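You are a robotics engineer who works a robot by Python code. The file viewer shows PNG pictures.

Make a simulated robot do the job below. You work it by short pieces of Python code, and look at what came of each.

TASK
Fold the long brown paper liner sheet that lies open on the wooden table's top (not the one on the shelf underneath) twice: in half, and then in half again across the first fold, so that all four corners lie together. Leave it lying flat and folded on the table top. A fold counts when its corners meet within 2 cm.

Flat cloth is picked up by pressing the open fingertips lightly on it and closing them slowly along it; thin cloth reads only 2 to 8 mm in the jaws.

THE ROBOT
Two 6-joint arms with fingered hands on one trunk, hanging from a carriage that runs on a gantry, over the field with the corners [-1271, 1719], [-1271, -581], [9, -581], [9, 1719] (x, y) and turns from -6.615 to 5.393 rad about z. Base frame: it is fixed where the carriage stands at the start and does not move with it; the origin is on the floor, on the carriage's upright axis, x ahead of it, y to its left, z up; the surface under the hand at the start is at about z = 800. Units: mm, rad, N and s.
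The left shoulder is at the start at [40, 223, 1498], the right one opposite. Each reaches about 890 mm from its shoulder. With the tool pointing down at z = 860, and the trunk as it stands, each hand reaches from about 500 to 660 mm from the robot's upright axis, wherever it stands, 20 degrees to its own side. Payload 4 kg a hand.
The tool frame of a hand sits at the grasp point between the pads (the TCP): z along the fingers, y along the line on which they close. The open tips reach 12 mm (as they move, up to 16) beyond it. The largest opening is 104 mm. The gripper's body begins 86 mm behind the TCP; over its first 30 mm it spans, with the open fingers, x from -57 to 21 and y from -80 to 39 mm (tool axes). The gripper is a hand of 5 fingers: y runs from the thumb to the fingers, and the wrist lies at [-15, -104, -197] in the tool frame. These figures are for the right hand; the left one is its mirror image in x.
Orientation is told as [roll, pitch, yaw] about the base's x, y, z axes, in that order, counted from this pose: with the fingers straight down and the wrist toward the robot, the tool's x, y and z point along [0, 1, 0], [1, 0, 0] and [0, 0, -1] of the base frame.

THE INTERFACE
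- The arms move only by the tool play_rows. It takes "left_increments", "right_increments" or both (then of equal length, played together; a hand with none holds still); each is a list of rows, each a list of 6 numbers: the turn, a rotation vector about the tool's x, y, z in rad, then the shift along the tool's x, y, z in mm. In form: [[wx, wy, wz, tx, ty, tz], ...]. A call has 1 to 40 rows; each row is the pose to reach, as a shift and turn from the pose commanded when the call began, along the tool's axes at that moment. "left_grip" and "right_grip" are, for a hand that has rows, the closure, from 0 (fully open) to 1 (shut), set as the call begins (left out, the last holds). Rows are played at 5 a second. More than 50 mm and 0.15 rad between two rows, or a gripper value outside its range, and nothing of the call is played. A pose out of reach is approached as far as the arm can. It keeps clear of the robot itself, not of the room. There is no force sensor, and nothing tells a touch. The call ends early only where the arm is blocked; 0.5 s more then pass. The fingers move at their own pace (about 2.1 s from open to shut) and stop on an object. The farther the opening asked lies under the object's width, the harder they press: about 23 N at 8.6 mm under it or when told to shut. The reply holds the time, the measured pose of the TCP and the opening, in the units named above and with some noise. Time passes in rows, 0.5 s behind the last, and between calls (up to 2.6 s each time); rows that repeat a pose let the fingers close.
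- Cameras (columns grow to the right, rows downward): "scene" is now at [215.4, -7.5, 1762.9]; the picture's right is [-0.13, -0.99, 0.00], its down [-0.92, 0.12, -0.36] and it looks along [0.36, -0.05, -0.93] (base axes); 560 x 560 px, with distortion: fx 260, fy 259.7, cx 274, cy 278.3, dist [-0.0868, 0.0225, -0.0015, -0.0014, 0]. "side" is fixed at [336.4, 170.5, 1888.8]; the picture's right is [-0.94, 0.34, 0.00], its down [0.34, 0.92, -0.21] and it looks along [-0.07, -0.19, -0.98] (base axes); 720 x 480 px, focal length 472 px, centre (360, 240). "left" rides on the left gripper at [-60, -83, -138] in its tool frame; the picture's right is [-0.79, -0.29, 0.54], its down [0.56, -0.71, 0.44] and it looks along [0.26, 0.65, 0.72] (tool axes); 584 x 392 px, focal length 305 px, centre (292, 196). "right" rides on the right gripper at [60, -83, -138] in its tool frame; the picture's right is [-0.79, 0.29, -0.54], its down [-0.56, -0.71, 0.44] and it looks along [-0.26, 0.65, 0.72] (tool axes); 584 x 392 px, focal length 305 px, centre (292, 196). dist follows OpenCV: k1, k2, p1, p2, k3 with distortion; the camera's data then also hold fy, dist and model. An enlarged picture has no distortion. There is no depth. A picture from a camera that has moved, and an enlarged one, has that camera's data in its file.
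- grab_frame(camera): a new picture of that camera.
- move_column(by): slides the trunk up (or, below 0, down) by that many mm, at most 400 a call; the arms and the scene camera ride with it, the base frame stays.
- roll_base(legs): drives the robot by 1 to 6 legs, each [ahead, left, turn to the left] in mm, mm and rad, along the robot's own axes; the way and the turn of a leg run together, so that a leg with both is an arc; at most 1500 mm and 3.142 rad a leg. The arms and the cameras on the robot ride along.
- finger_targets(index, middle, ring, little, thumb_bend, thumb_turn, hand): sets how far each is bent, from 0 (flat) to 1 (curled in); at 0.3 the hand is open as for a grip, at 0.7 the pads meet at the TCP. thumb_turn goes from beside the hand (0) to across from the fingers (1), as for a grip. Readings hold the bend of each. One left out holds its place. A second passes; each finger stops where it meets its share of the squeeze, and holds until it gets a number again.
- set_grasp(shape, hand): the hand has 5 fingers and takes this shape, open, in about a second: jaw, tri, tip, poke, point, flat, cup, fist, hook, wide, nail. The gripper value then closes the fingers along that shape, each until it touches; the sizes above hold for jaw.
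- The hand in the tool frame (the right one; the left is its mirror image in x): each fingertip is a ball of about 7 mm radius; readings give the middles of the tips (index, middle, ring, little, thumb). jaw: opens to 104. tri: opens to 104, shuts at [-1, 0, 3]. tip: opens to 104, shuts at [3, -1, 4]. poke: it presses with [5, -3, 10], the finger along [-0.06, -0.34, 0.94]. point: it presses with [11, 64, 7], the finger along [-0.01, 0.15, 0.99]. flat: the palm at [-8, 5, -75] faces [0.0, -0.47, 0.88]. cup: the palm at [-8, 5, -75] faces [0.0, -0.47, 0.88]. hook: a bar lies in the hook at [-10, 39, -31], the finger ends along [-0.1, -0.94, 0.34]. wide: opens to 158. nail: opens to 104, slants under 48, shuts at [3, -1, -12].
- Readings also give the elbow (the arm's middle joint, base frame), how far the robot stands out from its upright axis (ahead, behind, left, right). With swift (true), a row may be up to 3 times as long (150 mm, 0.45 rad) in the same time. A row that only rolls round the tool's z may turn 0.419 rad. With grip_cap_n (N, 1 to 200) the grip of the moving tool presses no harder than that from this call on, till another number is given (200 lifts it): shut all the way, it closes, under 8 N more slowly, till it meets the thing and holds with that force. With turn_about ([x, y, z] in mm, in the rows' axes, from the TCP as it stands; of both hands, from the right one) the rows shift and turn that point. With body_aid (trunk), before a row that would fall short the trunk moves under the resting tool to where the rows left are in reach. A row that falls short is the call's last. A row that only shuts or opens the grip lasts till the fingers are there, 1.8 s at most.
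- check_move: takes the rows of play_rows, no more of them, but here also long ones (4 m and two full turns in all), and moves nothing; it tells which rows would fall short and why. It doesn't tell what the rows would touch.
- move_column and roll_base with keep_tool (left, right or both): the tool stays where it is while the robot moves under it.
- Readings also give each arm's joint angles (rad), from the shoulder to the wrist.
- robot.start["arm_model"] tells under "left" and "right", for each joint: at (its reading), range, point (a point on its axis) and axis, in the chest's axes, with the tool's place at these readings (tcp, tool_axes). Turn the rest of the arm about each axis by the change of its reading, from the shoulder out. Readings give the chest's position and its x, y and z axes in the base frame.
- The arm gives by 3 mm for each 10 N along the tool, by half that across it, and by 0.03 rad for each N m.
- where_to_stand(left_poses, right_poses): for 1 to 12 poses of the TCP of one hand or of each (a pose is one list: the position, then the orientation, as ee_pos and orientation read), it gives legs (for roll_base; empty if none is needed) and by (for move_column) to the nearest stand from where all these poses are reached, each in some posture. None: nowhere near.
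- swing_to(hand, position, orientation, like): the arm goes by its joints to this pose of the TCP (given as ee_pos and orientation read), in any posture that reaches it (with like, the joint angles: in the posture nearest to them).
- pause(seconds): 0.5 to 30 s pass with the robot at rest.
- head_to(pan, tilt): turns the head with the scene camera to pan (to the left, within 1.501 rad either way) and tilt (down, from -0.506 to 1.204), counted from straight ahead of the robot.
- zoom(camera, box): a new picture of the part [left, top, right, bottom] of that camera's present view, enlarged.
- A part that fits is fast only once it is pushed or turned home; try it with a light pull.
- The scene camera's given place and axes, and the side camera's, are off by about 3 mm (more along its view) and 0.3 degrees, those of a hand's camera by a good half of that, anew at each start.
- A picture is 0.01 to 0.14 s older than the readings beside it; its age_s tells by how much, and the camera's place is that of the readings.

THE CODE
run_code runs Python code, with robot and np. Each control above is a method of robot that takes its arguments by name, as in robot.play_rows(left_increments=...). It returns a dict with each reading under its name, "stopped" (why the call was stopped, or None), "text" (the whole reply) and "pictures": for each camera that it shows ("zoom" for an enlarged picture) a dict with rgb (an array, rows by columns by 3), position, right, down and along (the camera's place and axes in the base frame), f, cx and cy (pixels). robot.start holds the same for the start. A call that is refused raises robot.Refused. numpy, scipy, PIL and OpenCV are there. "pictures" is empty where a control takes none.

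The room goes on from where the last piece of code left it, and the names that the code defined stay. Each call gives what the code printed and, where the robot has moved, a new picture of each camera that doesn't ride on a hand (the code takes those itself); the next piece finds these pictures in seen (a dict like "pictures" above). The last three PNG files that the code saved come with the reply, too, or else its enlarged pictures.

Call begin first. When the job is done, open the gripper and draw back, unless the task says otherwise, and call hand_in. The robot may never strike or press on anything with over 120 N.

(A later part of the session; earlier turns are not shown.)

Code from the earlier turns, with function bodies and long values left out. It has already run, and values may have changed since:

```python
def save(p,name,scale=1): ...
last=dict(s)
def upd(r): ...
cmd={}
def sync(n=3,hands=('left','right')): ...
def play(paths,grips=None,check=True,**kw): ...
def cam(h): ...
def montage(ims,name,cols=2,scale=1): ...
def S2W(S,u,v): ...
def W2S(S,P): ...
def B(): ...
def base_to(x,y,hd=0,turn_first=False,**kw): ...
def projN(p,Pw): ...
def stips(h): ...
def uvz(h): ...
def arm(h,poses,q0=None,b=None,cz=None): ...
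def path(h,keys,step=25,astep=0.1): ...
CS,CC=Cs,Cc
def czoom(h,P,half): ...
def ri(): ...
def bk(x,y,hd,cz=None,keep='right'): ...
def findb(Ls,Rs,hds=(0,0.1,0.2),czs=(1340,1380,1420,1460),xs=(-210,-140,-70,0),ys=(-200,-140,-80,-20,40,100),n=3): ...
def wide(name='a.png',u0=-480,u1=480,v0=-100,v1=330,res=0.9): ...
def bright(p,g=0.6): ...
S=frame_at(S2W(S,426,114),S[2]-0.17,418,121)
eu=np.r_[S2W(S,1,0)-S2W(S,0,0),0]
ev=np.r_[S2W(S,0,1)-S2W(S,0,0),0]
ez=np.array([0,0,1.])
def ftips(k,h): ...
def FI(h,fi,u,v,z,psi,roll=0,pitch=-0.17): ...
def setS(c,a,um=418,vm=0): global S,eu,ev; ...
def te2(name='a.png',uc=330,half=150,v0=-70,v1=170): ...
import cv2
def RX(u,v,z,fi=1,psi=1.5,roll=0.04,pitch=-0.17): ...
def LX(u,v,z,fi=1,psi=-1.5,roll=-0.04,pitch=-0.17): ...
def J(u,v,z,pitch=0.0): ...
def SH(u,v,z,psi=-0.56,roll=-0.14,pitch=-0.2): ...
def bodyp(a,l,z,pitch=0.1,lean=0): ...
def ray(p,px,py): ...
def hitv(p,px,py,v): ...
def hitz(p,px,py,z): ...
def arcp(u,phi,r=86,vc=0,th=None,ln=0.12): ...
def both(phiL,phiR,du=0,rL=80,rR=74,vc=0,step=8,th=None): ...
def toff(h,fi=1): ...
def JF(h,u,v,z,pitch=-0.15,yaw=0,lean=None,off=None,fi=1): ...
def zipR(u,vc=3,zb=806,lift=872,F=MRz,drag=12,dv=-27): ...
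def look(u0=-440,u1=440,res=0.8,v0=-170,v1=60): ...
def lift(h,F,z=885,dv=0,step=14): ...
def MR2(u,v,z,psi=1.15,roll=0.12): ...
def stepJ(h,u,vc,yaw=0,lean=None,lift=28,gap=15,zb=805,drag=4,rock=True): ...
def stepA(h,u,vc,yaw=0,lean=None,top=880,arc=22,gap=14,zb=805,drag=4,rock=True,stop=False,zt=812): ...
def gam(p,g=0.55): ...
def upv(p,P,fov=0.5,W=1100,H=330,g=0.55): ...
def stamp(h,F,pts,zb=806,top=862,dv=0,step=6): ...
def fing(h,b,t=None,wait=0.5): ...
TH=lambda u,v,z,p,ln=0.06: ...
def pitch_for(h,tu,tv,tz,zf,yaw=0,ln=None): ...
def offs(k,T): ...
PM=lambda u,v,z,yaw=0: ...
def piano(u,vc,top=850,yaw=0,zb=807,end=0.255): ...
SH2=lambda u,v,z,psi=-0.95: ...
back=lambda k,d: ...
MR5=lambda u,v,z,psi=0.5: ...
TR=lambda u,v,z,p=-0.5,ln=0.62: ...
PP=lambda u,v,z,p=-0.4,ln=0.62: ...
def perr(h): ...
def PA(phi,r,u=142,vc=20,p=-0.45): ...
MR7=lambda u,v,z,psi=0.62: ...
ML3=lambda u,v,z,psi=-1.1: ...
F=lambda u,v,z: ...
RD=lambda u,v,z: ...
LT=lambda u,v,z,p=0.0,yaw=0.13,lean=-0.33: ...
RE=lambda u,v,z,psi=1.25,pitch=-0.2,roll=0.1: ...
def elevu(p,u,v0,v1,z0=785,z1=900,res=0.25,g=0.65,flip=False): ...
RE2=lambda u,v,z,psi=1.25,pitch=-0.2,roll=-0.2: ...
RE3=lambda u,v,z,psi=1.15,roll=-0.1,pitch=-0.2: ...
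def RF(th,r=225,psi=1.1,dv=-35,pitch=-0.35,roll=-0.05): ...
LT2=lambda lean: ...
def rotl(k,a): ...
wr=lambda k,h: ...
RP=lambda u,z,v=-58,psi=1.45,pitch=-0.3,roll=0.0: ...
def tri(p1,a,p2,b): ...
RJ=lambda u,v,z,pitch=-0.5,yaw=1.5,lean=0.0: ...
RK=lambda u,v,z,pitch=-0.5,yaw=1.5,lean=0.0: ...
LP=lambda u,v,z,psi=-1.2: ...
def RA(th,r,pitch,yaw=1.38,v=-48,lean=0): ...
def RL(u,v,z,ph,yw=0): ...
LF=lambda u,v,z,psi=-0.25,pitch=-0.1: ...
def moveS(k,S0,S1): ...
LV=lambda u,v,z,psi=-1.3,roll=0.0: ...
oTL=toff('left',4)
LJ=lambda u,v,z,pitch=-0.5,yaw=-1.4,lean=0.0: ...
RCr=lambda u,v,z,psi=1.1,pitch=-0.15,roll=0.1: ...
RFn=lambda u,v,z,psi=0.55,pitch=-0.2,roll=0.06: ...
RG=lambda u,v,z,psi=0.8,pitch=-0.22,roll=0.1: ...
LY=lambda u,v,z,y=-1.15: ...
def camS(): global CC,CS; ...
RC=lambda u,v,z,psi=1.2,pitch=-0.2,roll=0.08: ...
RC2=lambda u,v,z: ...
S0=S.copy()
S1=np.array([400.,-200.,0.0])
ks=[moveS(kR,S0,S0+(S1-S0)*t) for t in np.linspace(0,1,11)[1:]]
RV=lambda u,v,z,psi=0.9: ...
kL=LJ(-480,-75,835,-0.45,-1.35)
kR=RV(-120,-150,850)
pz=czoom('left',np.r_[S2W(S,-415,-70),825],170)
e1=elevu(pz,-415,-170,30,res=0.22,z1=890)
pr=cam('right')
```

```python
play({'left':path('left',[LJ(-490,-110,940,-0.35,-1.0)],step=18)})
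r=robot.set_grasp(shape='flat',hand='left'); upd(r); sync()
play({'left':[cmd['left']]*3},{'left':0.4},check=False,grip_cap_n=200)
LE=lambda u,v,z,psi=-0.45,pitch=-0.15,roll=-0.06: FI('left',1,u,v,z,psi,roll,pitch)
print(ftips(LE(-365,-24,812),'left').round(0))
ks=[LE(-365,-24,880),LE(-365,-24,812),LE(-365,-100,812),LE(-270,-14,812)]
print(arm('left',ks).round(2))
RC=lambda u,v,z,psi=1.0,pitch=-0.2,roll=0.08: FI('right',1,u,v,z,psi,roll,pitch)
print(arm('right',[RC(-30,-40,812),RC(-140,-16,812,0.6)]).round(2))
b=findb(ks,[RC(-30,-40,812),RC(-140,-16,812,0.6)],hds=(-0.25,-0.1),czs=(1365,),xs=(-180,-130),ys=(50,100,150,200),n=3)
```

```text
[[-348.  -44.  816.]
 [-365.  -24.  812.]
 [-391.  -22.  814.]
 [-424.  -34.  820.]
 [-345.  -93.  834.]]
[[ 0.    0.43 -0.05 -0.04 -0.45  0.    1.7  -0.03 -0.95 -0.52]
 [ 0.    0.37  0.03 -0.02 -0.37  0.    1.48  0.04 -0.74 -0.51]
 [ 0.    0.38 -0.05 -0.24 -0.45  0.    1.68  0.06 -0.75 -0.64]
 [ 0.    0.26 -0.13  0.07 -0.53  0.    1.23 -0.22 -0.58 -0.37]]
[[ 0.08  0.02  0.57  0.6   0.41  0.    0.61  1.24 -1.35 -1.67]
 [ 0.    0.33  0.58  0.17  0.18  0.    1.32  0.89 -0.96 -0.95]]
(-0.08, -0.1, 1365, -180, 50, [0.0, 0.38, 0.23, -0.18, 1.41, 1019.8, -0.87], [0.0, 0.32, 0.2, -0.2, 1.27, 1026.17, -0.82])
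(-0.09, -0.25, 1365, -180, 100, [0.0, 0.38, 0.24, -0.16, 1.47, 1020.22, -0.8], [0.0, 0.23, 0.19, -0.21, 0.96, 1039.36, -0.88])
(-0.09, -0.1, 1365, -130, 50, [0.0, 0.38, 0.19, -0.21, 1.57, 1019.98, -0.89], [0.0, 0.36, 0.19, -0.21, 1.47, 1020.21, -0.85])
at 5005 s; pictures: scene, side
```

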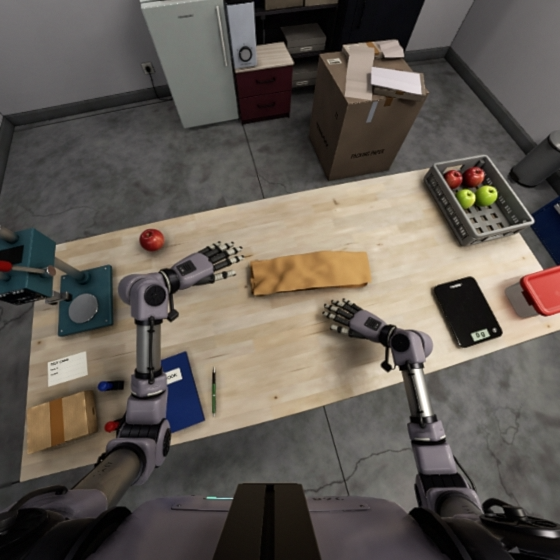

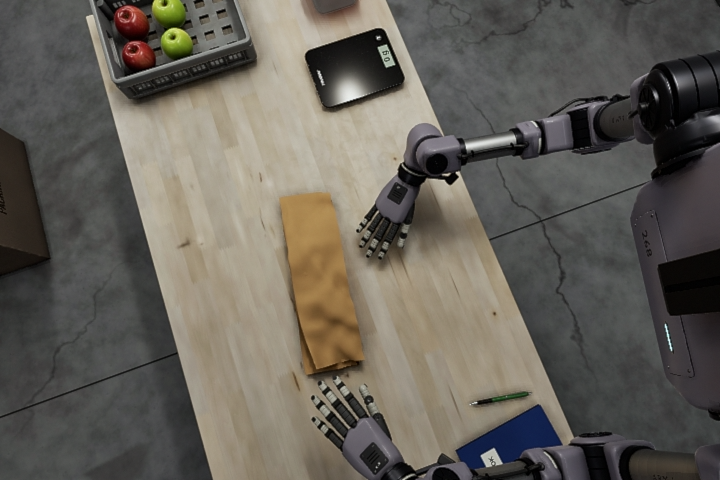

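```python
play({'right':path('right',[RV(-150,-185,950,0.8)],step=18)})
base_to(-185,80,-0.2); print(B(),last['stopped'])
kp=RC(-235,-95,813,0.9); print(arm('right',[kp]).round(2))
LE=lambda u,v,z,psi=-0.6,pitch=-0.15,roll=-0.06: FI('left',1,u,v,z,psi,roll,pitch)
print(arm('left',[LE(-368,-38,880),LE(-368,-18,812),LE(-368,-100,812)]).round(2))
```

```text
[-182.5, 77.2, -0.201] None
[[ 0.    0.42  0.07  0.07 -0.33  0.    1.41  0.45 -1.06 -1.09]]
[[ 0.    0.4   0.61  0.01  0.21  0.    1.74  0.68 -1.08 -0.58]
 [ 0.    0.36  0.57  0.1   0.17  0.    1.43  0.74 -0.93 -0.76]
 [ 0.    0.36  0.6  -0.15  0.2   0.    1.7   0.73 -0.91 -0.71]]
at 5010 s; pictures: scene, side
```

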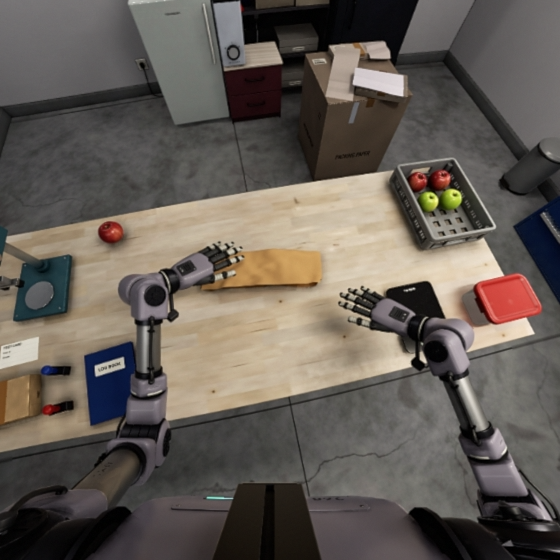

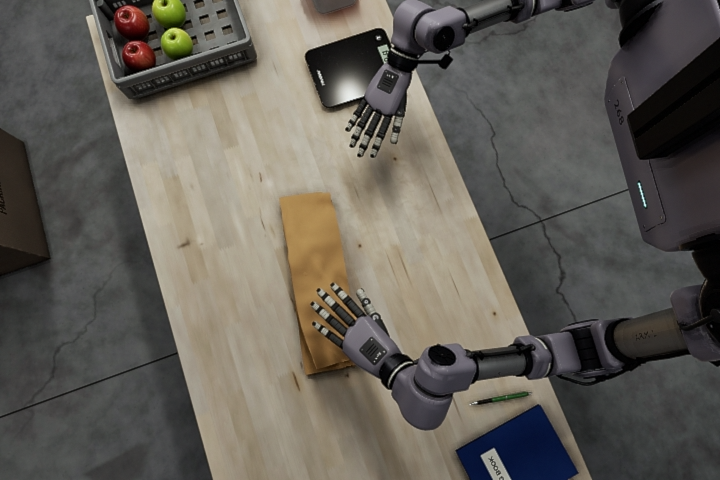

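```python
base_to(-175,170,-0.2); print(B(),last['stopped'])
print(arm('right',[kp]).round(2),arm('left',[LE(-368,-18,812)]).round(2))
play({'left':path('left',[LE(-400,-50,940)],step=18)})
play({'right':path('right',[RC(-235,-98,900,0.9),RC(-235,-96,850,0.9)],step=18)})
play({'right':path('right',[kp],step=7)})
play({'left':path('left',[LE(-372,-38,885)],step=18)})
play({'left':path('left',[LE(-372,-34,860),LE(-372,-24,835),LE(-372,-17,812)],step=6)})
print(stips('left'),stips('right'))
wide('w.png',-470,40,-180,50,res=0.6)
```

```text
[-176.0, 175.4, -0.201] None
[[ 0.    0.4   0.31  0.1  -0.1   0.    1.44  0.68 -1.13 -1.08]] [[ 0.    0.39  0.33  0.13 -0.07  0.    1.41  0.48 -0.92 -0.73]]
[[-357.0, -42.0, 814.0], [-371.0, -18.0, 811.0], [-397.0, -11.0, 812.0], [-432.0, -19.0, 816.0], [-362.0, -90.0, 834.0]] [[-241.0, -122.0, 817.0], [-235.0, -96.0, 814.0], [-212.0, -82.0, 814.0], [-177.0, -78.0, 819.0], [-223.0, -168.0, 834.0]]
at 5026 s; pictures: scene, side, w.png
```

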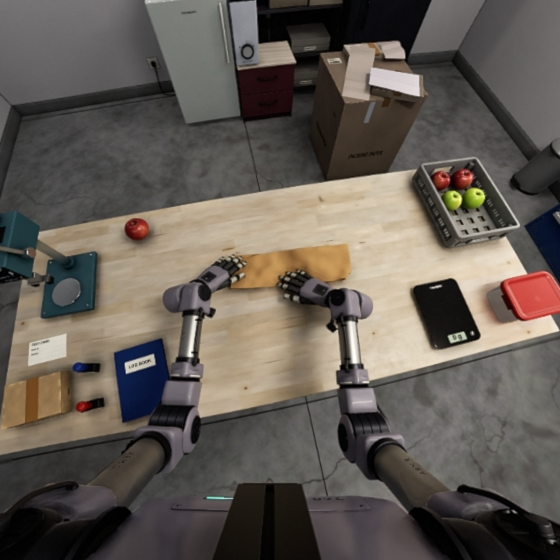

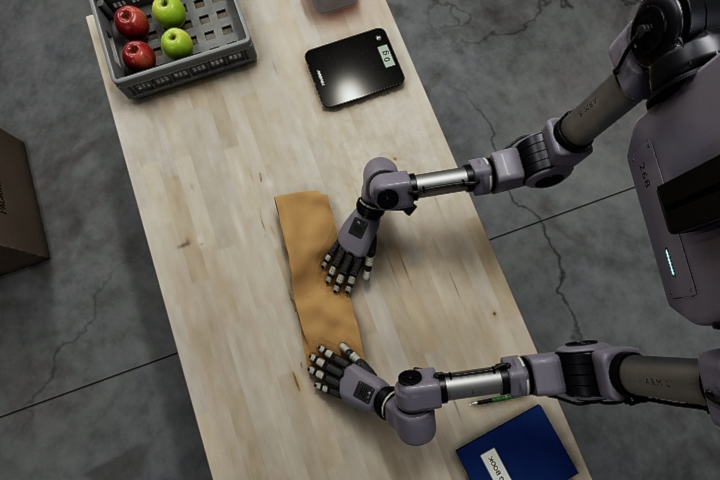

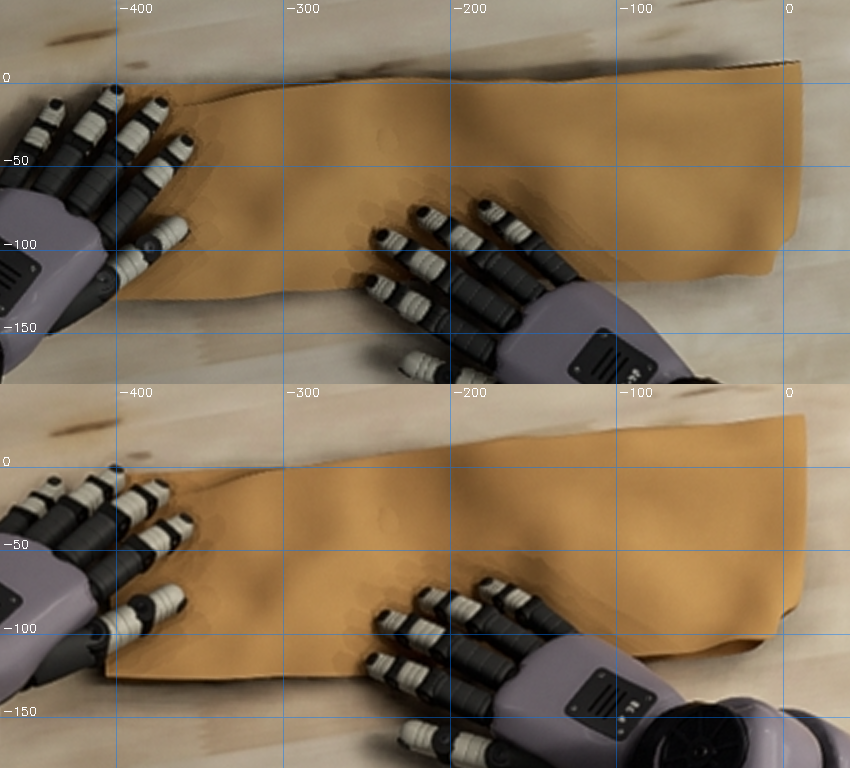

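```python
import time, inspect
print(stips('left'),stips('right'))
camS(); print(CS,CC)
wide('a.png',-480,60,-200,80,res=0.55)
pl=cam('left'); save(pl['rgb'],'b.png') if 'save' in globals() else None
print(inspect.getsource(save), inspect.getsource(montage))
```

```text
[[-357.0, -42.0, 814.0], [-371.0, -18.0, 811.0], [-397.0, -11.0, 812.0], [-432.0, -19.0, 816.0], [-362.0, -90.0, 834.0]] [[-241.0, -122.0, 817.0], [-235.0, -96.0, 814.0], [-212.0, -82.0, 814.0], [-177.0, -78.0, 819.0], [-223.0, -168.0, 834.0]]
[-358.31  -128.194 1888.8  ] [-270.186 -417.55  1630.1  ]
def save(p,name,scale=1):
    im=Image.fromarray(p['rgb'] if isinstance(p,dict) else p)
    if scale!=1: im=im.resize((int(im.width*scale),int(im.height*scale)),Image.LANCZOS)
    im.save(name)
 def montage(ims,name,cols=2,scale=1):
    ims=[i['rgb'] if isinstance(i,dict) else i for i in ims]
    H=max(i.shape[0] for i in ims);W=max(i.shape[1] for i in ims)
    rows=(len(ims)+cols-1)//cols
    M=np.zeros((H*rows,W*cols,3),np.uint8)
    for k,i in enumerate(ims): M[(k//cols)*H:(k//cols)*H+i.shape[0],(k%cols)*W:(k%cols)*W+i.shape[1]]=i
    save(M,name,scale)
at 5026 s; pictures: a.png, b.png
```

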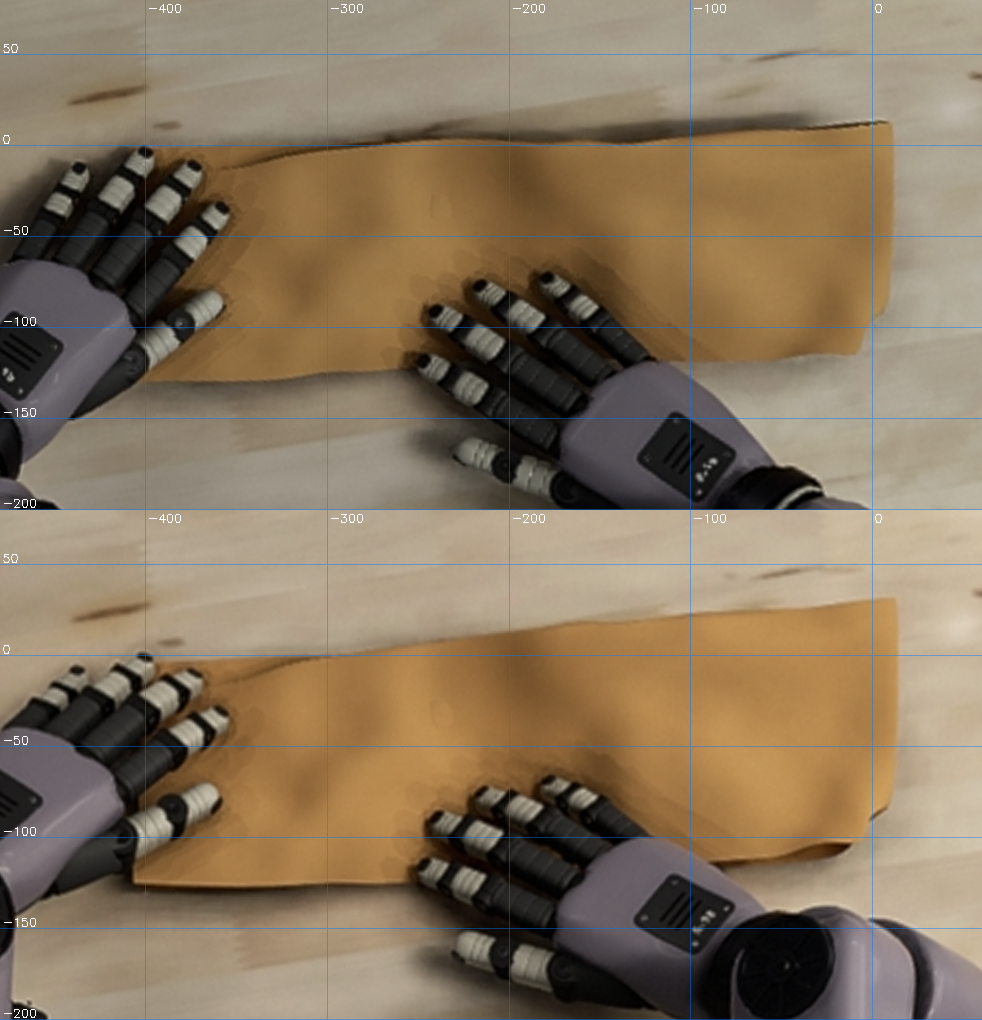

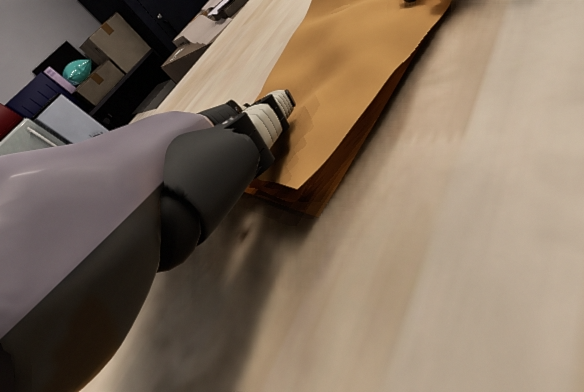

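```python
o=stamp('left',LE,[(-375,-50),(-378,-78),(-382,-108)],zb=812,top=855)
print(o)
lift('left',LE,z=880)
camS()
te2('a.png',uc=-350,half=110,v0=-180,v1=40)
pl=czoom('left',np.r_[S2W(S,-400,-115),820],110); save(pl,'b.png')
```

```text
[[816, 811, 812, 816], [818, 811, 814, 818], [816, 810, 812, 817]]
at 5039 s; pictures: scene, side, a.png, b.png
```

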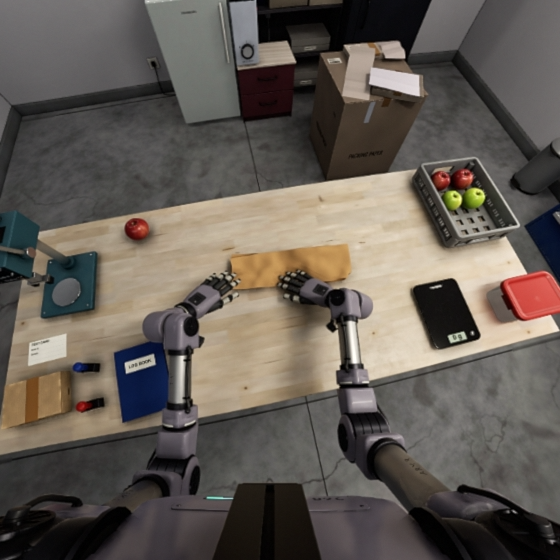

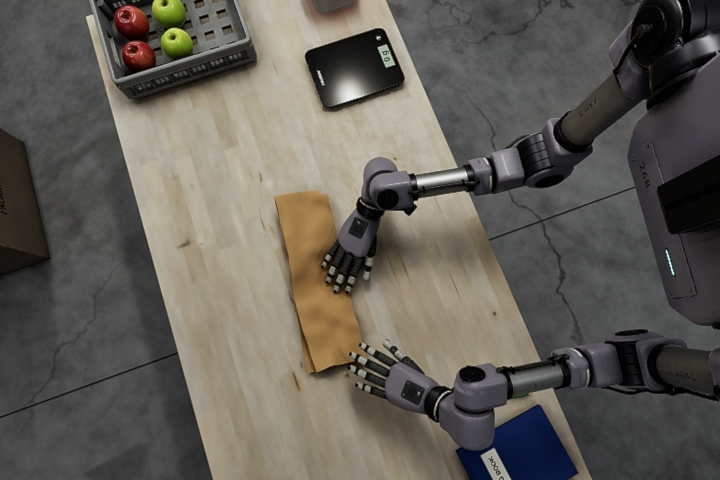

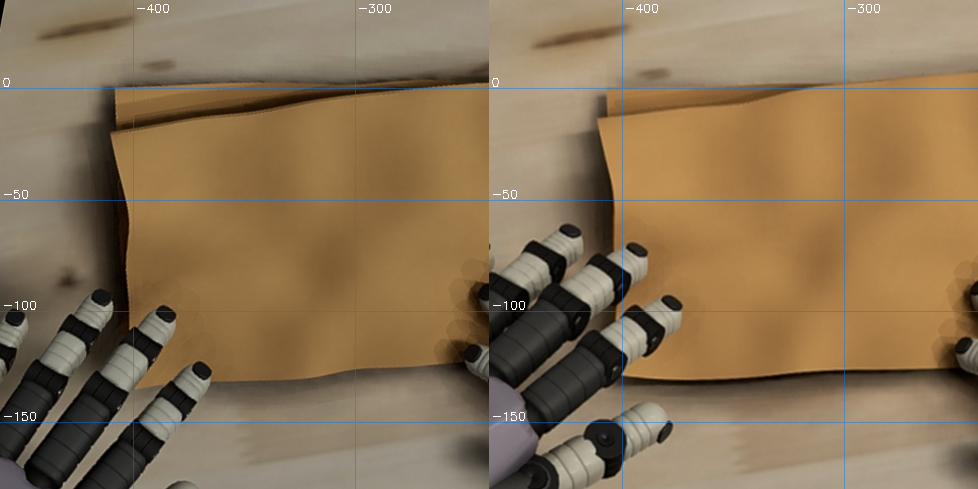

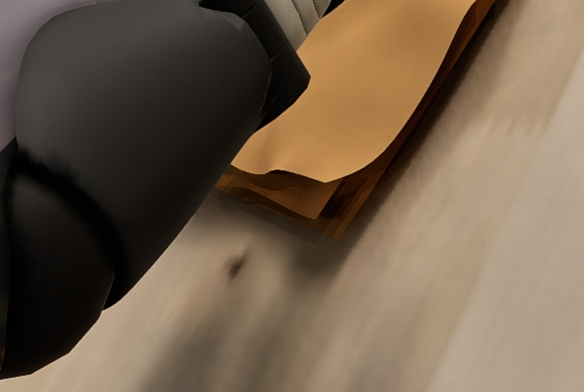

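```python
play({'left':path('left',[LE(-470,-90,890)],step=25)})
upd(robot.set_grasp(shape='jaw',hand='left')); sync()
fing('left',0.06,0.72)
k=LJ(-490,-75,835,-0.45,-1.35)
print(np.round(arm('left',[k]),2))
play({'left':path('left',[LJ(-490,-75,880,-0.45,-1.35),k],step=20)})
camS()
te2('a.png',uc=-350,half=110,v0=-180,v1=40)
pl=czoom('left',np.r_[S2W(S,-405,-70),820],130); save(bright(pl) if False else pl,'b.png')
save(elevu(pl,-405,-160,30,res=0.2,z1=880),'c.png')
```

```text
[[ 0.    0.13  0.57  0.61  0.28  0.    0.74  1.34 -1.44 -1.72]]
at 5047 s; pictures: scene, side, a.png, b.png, c.png
```

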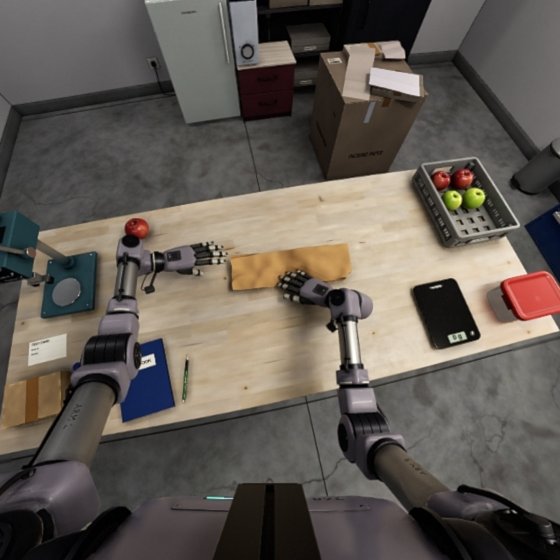

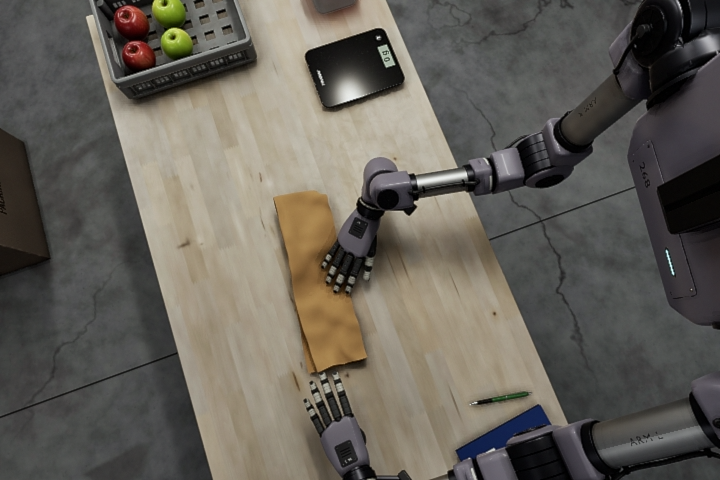

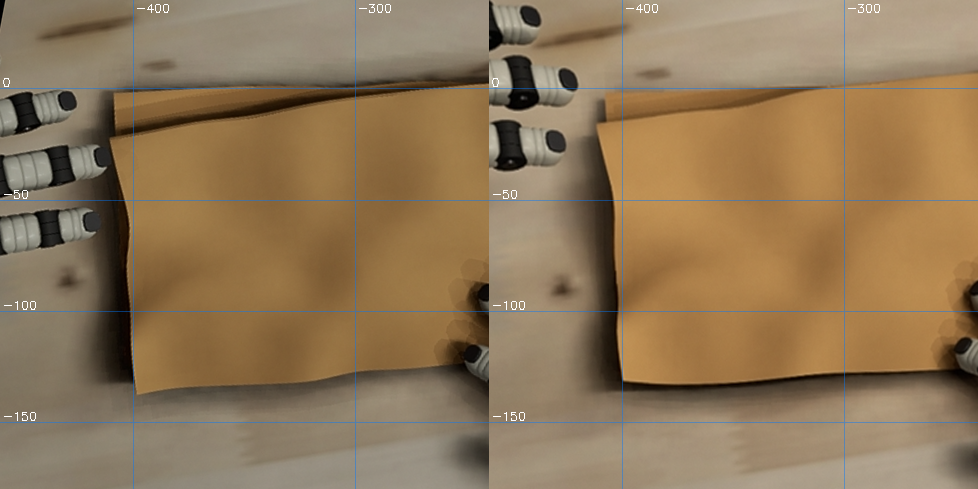

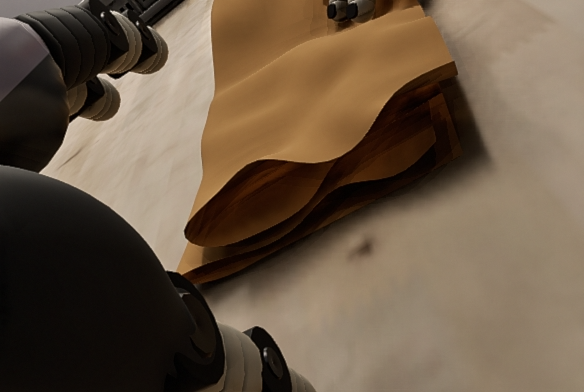

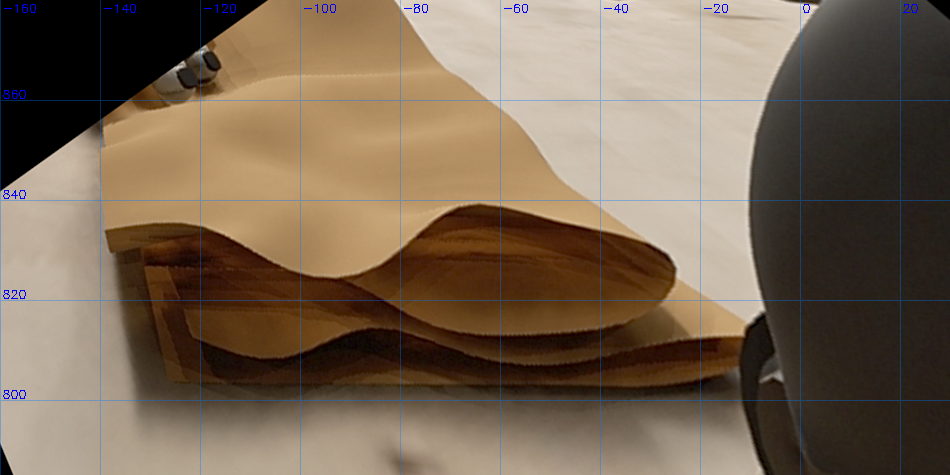

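```python
RCp=lambda u,v,z: RC(u,v,z,0.9)
lift('right',RCp,z=900,dv=-90)
camS()
wide('a.png',-480,60,-200,80,res=0.55)
pl=czoom('left',np.r_[S2W(S,-405,-70),820],130); save(pl,'b.png')
save(elevu(pl,-405,-160,30,res=0.2,z1=880),'c.png')
print(oTL, B(), last['chest position'])
```

```text
[-7.5 -0.7 -0.7] [-176.0, 175.4, -0.201] [-174.7, 173.9, 1364.9]
at 5050 s; pictures: scene, side, a.png, b.png, c.png
```

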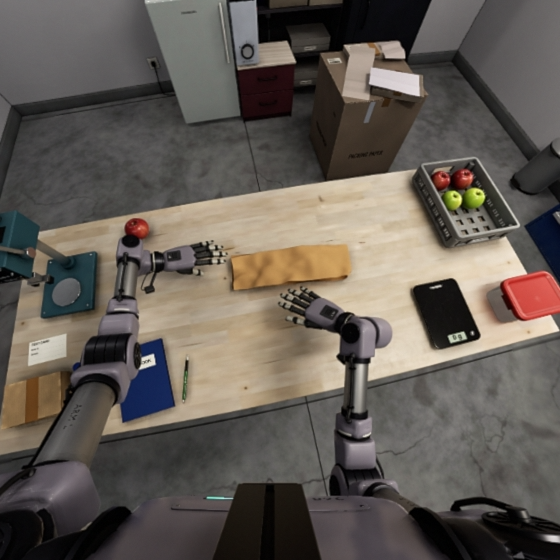

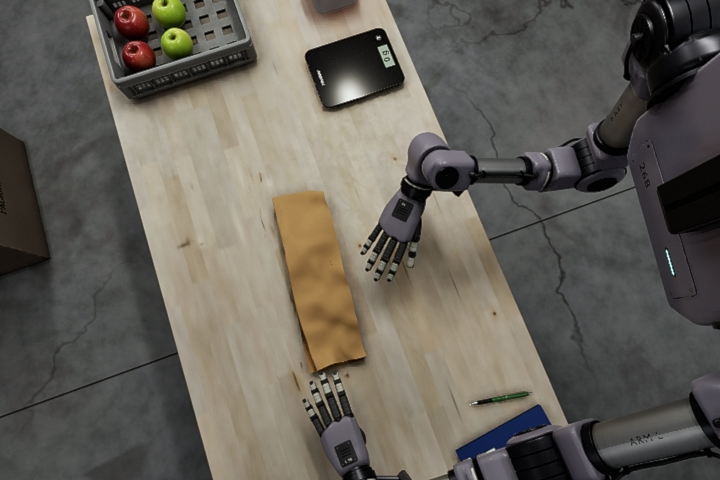

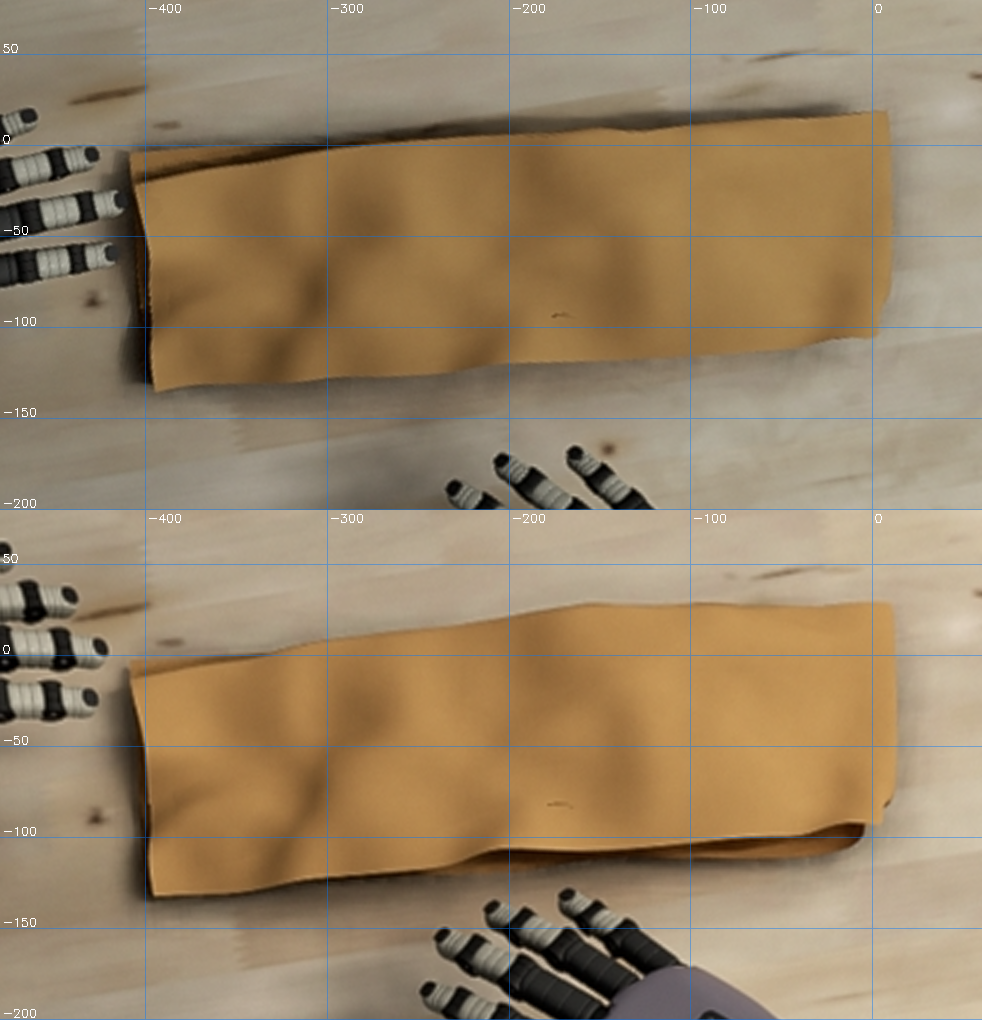

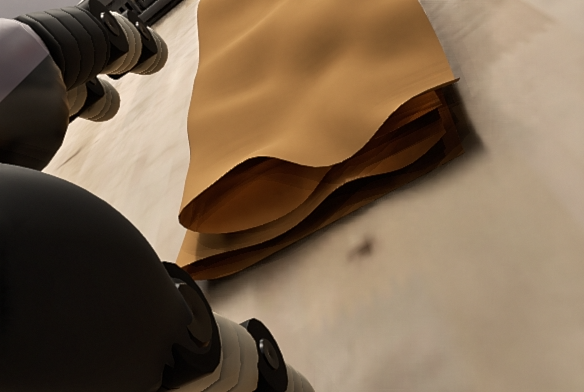

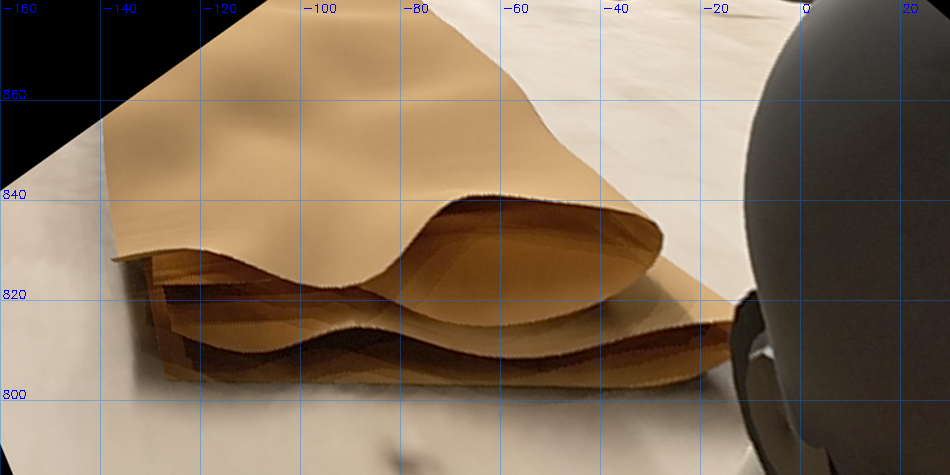

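```python
k=RC(40,-200,850,0.35)
print(np.round(arm('right',[k]),2))
play({'right':path('right',[RC(-50,-200,900,0.6),k],step=30)})
p=cam('right'); print(W2S(S,p['position']),p['position'][2])
pr=czoom('right',np.r_[S2W(S,-40,-105),820],130)
def elevv(p,v,u0,u1,z0=785,z1=890,res=0.25,g=0.7):
    U,Z=np.meshgrid(np.arange(u0,u1,res),np.arange(z1,z0,-res))
    W=np.r_[S[:2],0]+v*ev+U[...,None]*eu+Z[...,None]*ez
    uv=projN(p,W).astype(np.float32)
    im=np.ascontiguousarray(gam(np.ascontiguousarray(cv2.remap(p['rgb'],uv[...,0],uv[...,1],cv2.INTER_CUBIC)),g)); ov=im.copy()
    for u in range(int(np.ceil(u0/20)*20),int(u1),20):
        c=int((u-u0)/res); cv2.line(ov,(c,0),(c,im.shape[0]),(0,120,255),1)
        for q in (im,ov): cv2.putText(q,str(u),(c+2,12),0,0.4,(0,0,255),1)
    for z in range(800,int(z1),20):
        r_=int((z1-z)/res); cv2.line(ov,(0,r_),(im.shape[1],r_),(0,120,255),1)
        for q in (im,ov): cv2.putText(q,str(z),(2,r_-2),0,0.4,(0,0,255),1)
    return cv2.addWeighted(im,0.65,ov,0.35,0)
save(p,'a.png'); save(pr,'b.png'); save(elevv(pr,-106,-180,40),'c.png')
```

```text
[[ 0.    0.28  0.59 -0.49  0.5   0.    1.93  0.83 -0.6  -0.41]]
(np.float64(54.40314127915408), np.float64(-418.65011431858034)) 934.8
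at 5053 s; pictures: scene, side, a.png, b.png, c.png
```

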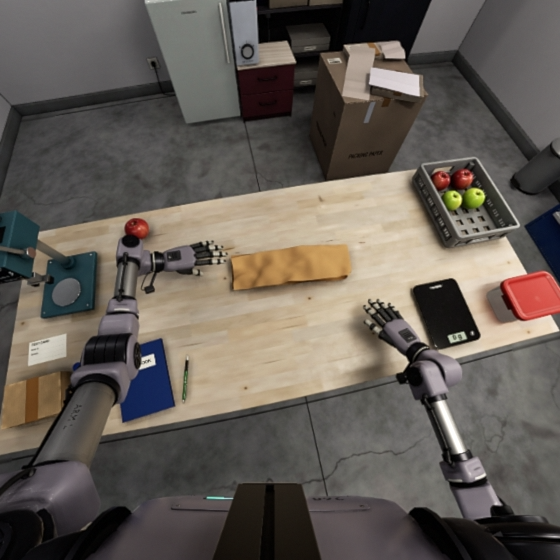

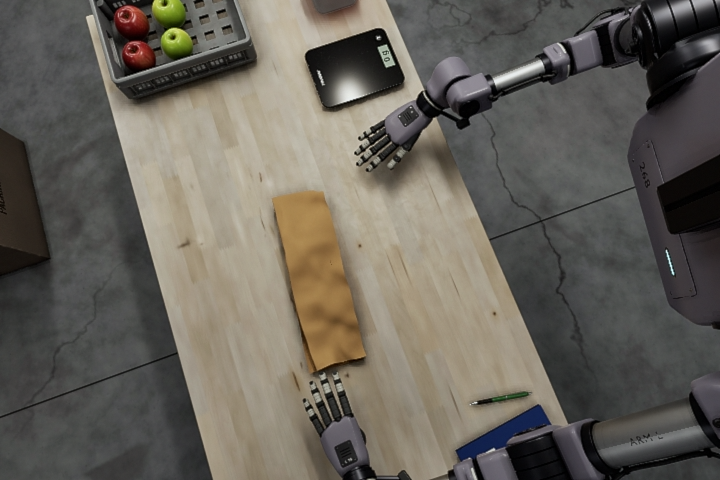

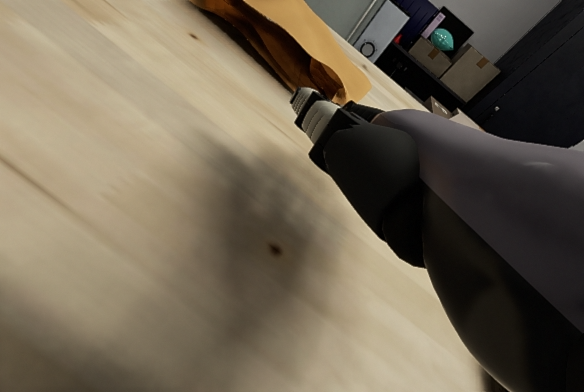

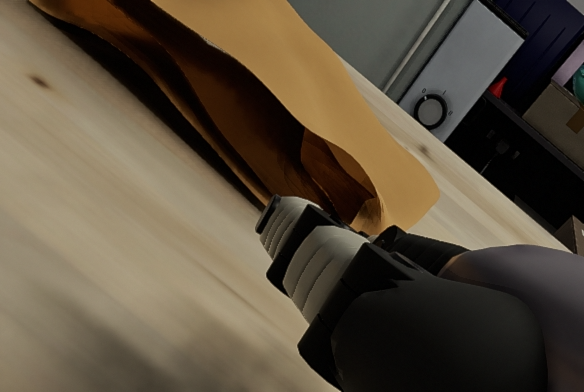

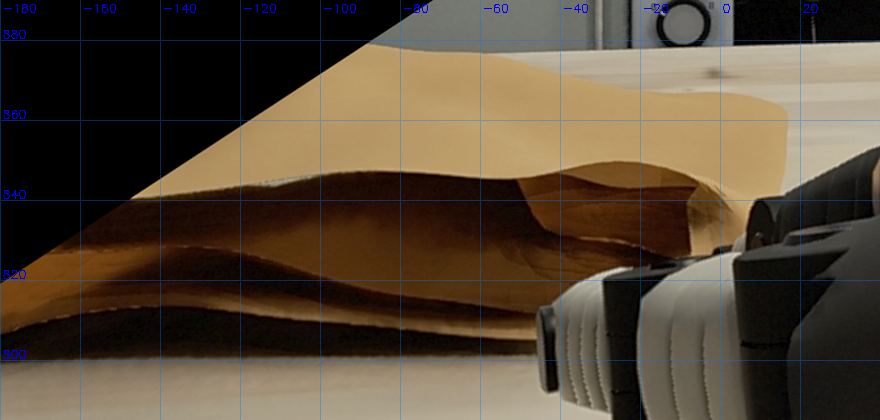

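```python
k=RC(20,-70,895,0.3,pitch=-0.1)
print(np.round(arm('right',[k]),2), wr(k,'right'))
play({'right':path('right',[RC(40,-200,895,0.3,pitch=-0.1),k],step=30)})
p=cam('right'); print(W2S(S,p['position']),p['position'][2])
pr=czoom('right',np.r_[S2W(S,-30,-105),825],110)
save(p,'a.png'); save(gam(pr['rgb'],0.6),'b.png',1.5); save(elevv(p,-106,-180,40,g=0.55),'c.png')
```

```text
[[ 0.    0.4   0.68 -0.06  0.3   0.    1.84  0.57 -1.06 -0.27]] [ 104. -282. 1049.]
(np.float64(19.259167432150385), np.float64(-277.6069964352851)) 998.8
at 5054 s; pictures: scene, side, a.png, b.png, c.png
```

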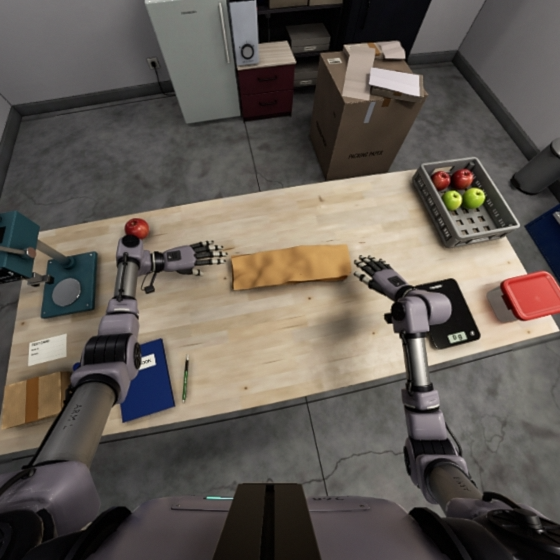

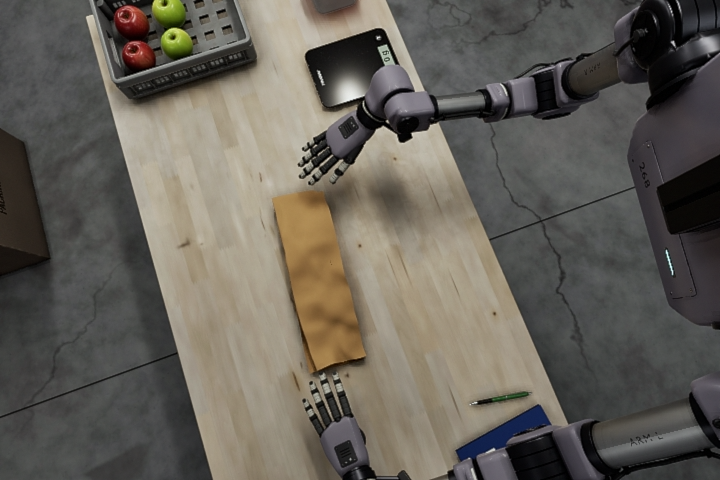

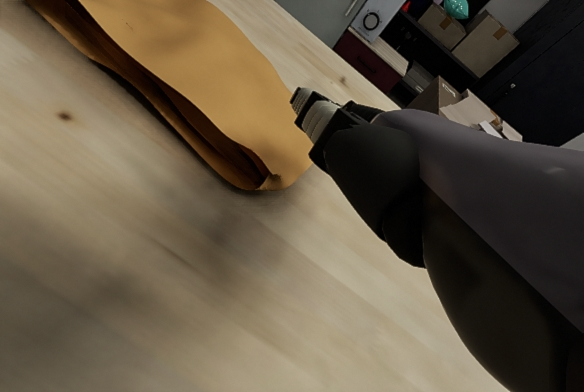

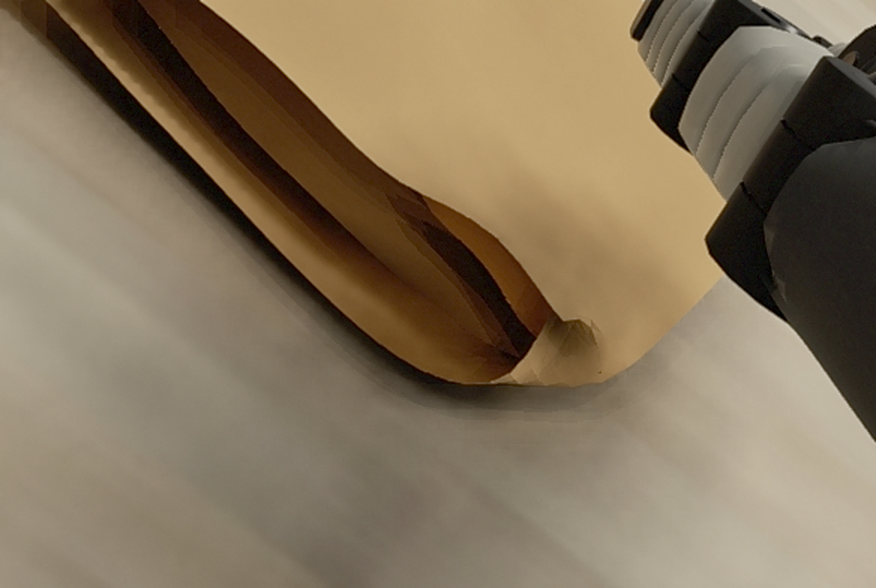

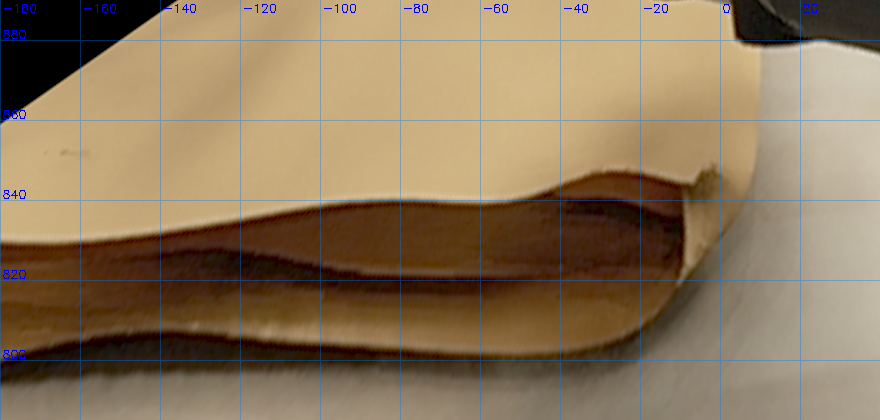

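```python
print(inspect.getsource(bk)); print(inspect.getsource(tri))
Ls=[LJ(-440,-105,816,-0.5,-1.35),LJ(-368,-105,816,-0.5,-1.35),LJ(-368,-88,838,-0.5,-1.35)]
Rs=[RC(-235,-95,813,0.7),RC(-382,-120,870,0.5),RC(-382,-120,830,0.5)]
print(np.round(arm('left',Ls),2)); print(np.round(arm('right',Rs),2))
print([wr(k,'left') for k in Ls],[wr(k,'right') for k in Rs])
findb(Ls,Rs,hds=(-0.5,-0.35,-0.2,-0.05),czs=(1325,1365,1405),xs=(-240,-176,-110,-50),ys=(120,175,230,290),n=5)
```

```text
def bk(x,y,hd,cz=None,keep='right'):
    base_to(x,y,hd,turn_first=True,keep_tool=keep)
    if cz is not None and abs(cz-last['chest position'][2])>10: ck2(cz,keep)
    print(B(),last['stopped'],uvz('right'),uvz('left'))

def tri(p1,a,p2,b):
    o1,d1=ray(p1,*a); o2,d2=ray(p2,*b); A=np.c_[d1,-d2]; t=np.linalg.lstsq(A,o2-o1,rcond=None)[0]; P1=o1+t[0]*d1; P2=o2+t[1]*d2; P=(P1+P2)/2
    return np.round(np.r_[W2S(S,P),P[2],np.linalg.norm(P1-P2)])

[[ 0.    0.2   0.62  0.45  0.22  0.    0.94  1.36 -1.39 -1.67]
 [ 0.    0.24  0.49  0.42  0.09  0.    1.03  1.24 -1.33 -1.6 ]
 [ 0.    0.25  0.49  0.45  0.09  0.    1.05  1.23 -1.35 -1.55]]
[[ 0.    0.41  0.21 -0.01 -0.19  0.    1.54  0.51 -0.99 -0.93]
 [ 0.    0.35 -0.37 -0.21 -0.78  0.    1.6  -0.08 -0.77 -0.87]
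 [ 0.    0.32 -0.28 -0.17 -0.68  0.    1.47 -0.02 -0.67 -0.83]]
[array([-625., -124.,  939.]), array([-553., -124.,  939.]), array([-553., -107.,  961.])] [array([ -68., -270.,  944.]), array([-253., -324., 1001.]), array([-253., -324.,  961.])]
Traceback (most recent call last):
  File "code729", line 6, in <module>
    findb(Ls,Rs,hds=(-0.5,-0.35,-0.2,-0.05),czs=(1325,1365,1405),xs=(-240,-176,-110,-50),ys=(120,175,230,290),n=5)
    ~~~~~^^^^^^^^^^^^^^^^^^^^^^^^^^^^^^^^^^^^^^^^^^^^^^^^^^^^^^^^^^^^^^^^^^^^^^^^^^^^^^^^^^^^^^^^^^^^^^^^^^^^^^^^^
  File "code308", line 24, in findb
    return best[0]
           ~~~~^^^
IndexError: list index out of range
at 5054 s; pictures: none, as the robot has not moved
```

```python
Ls=[LJ(-440,-105,816,-0.5,-1.5),LJ(-372,-105,816,-0.5,-1.5),LJ(-372,-88,838,-0.5,-1.5)]
Rs=[RC(-290,-95,813,0.65),RC(-382,-120,870,0.65),RC(-382,-120,830,0.65)]
print([wr(k,'left') for k in Ls],[wr(k,'right') for k in Rs])
try:
    b=findb(Ls,Rs,hds=(-0.95,-0.8,-0.65,-0.5),czs=(1325,1365,1405),xs=(-180,-120,-60,-10),ys=(300,360,420,480,540,600),n=6)
except Exception as e: print(e)
```

```text
[array([-626.,  -96.,  939.]), array([-558.,  -96.,  939.]), array([-558.,  -79.,  961.])] [array([-132., -278.,  944.]), array([-224., -303., 1001.]), array([-224., -303.,  961.])]
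(-0.03, -0.65, 1325, -120, 540, [0.0, 0.27, 0.25, -0.15, 1.09, 1008.56, -1.0], [0.0, 0.18, 0.28, -0.12, 0.79, 1010.55, -1.22])
(-0.03, -0.65, 1405, -60, 480, [0.0, 0.27, 0.28, -0.12, 1.15, 1067.22, -0.95], [0.0, 0.23, 0.25, -0.15, 0.93, 1068.74, -1.14])
(-0.03, -0.5, 1325, -180, 480, [0.0, 0.15, 0.28, -0.12, 0.73, 1043.9, -1.05], [0.0, 0.26, 0.25, -0.15, 1.01, 1006.42, -1.16])
(-0.04, -0.5, 1405, -60, 420, [0.0, 0.29, 0.25, -0.16, 1.17, 1068.14, -1.07], [0.0, 0.34, 0.24, -0.16, 1.31, 1060.94, -1.1])
(-0.05, -0.65, 1365, -60, 480, [0.0, 0.33, 0.25, -0.15, 1.35, 1024.47, -1.02], [0.0, 0.32, 0.23, -0.17, 1.17, 1028.69, -1.25])
(-0.06, -0.5, 1365, -120, 480, [0.0, 0.21, 0.22, -0.18, 0.9, 1055.83, -1.03], [0.0, 0.29, 0.32, -0.08, 1.11, 1028.44, -1.15])
at 5054 s; pictures: none, as the robot has not moved
```

```python
Rs=[RC(-290,-95,813,0.72),RC(-382,-120,870,0.72),RC(-382,-120,830,0.72)]
b=findb(Ls,Rs,hds=(-0.65,-0.58,-0.5),czs=(1365,),xs=(-150,-120,-90),ys=(440,465,490,515),n=4)
kL=LJ(-440,-90,960,-0.45,-1.2); kR=RC(-60,-90,960,0.55)
play({'left':path('left',[LJ(-490,-75,900,-0.45,-1.35),kL],step=30)})
play({'right':path('right',[kR],step=30)})
base_to(b[3],b[4],b[1]); sync()
print(B(),last['stopped'],uvz('left'),uvz('right'),last['chest position'])
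```

```text
(-0.0, -0.5, 1365, -150, 465, [0.0, 0.15, 0.28, -0.12, 0.76, 1068.09, -1.03], [0.0, 0.22, 0.28, -0.12, 0.9, 1039.05, -1.15])
(-0.01, -0.58, 1365, -120, 490, [0.0, 0.23, 0.27, -0.13, 0.99, 1047.75, -1.01], [0.0, 0.18, 0.28, -0.12, 0.81, 1040.41, -1.18])
(-0.03, -0.65, 1365, -90, 515, [0.0, 0.27, 0.25, -0.15, 1.12, 1036.44, -0.97], [0.0, 0.14, 0.3, -0.1, 0.7, 1041.68, -1.21])
(-0.03, -0.58, 1365, -90, 465, [0.0, 0.3, 0.26, -0.14, 1.22, 1032.29, -1.06], [0.0, 0.29, 0.26, -0.15, 1.1, 1030.81, -1.24])
STOPPED stopped in leg 1: the robot was blocked; the commanded pose is now the measured one
[-153.7, 412.4, -0.205] None [-681.   -99.7  961.4] [-259.1 -199.9  919.9] [-151.6, 413.8, 1363.4]
at 5068 s; pictures: scene, side
```

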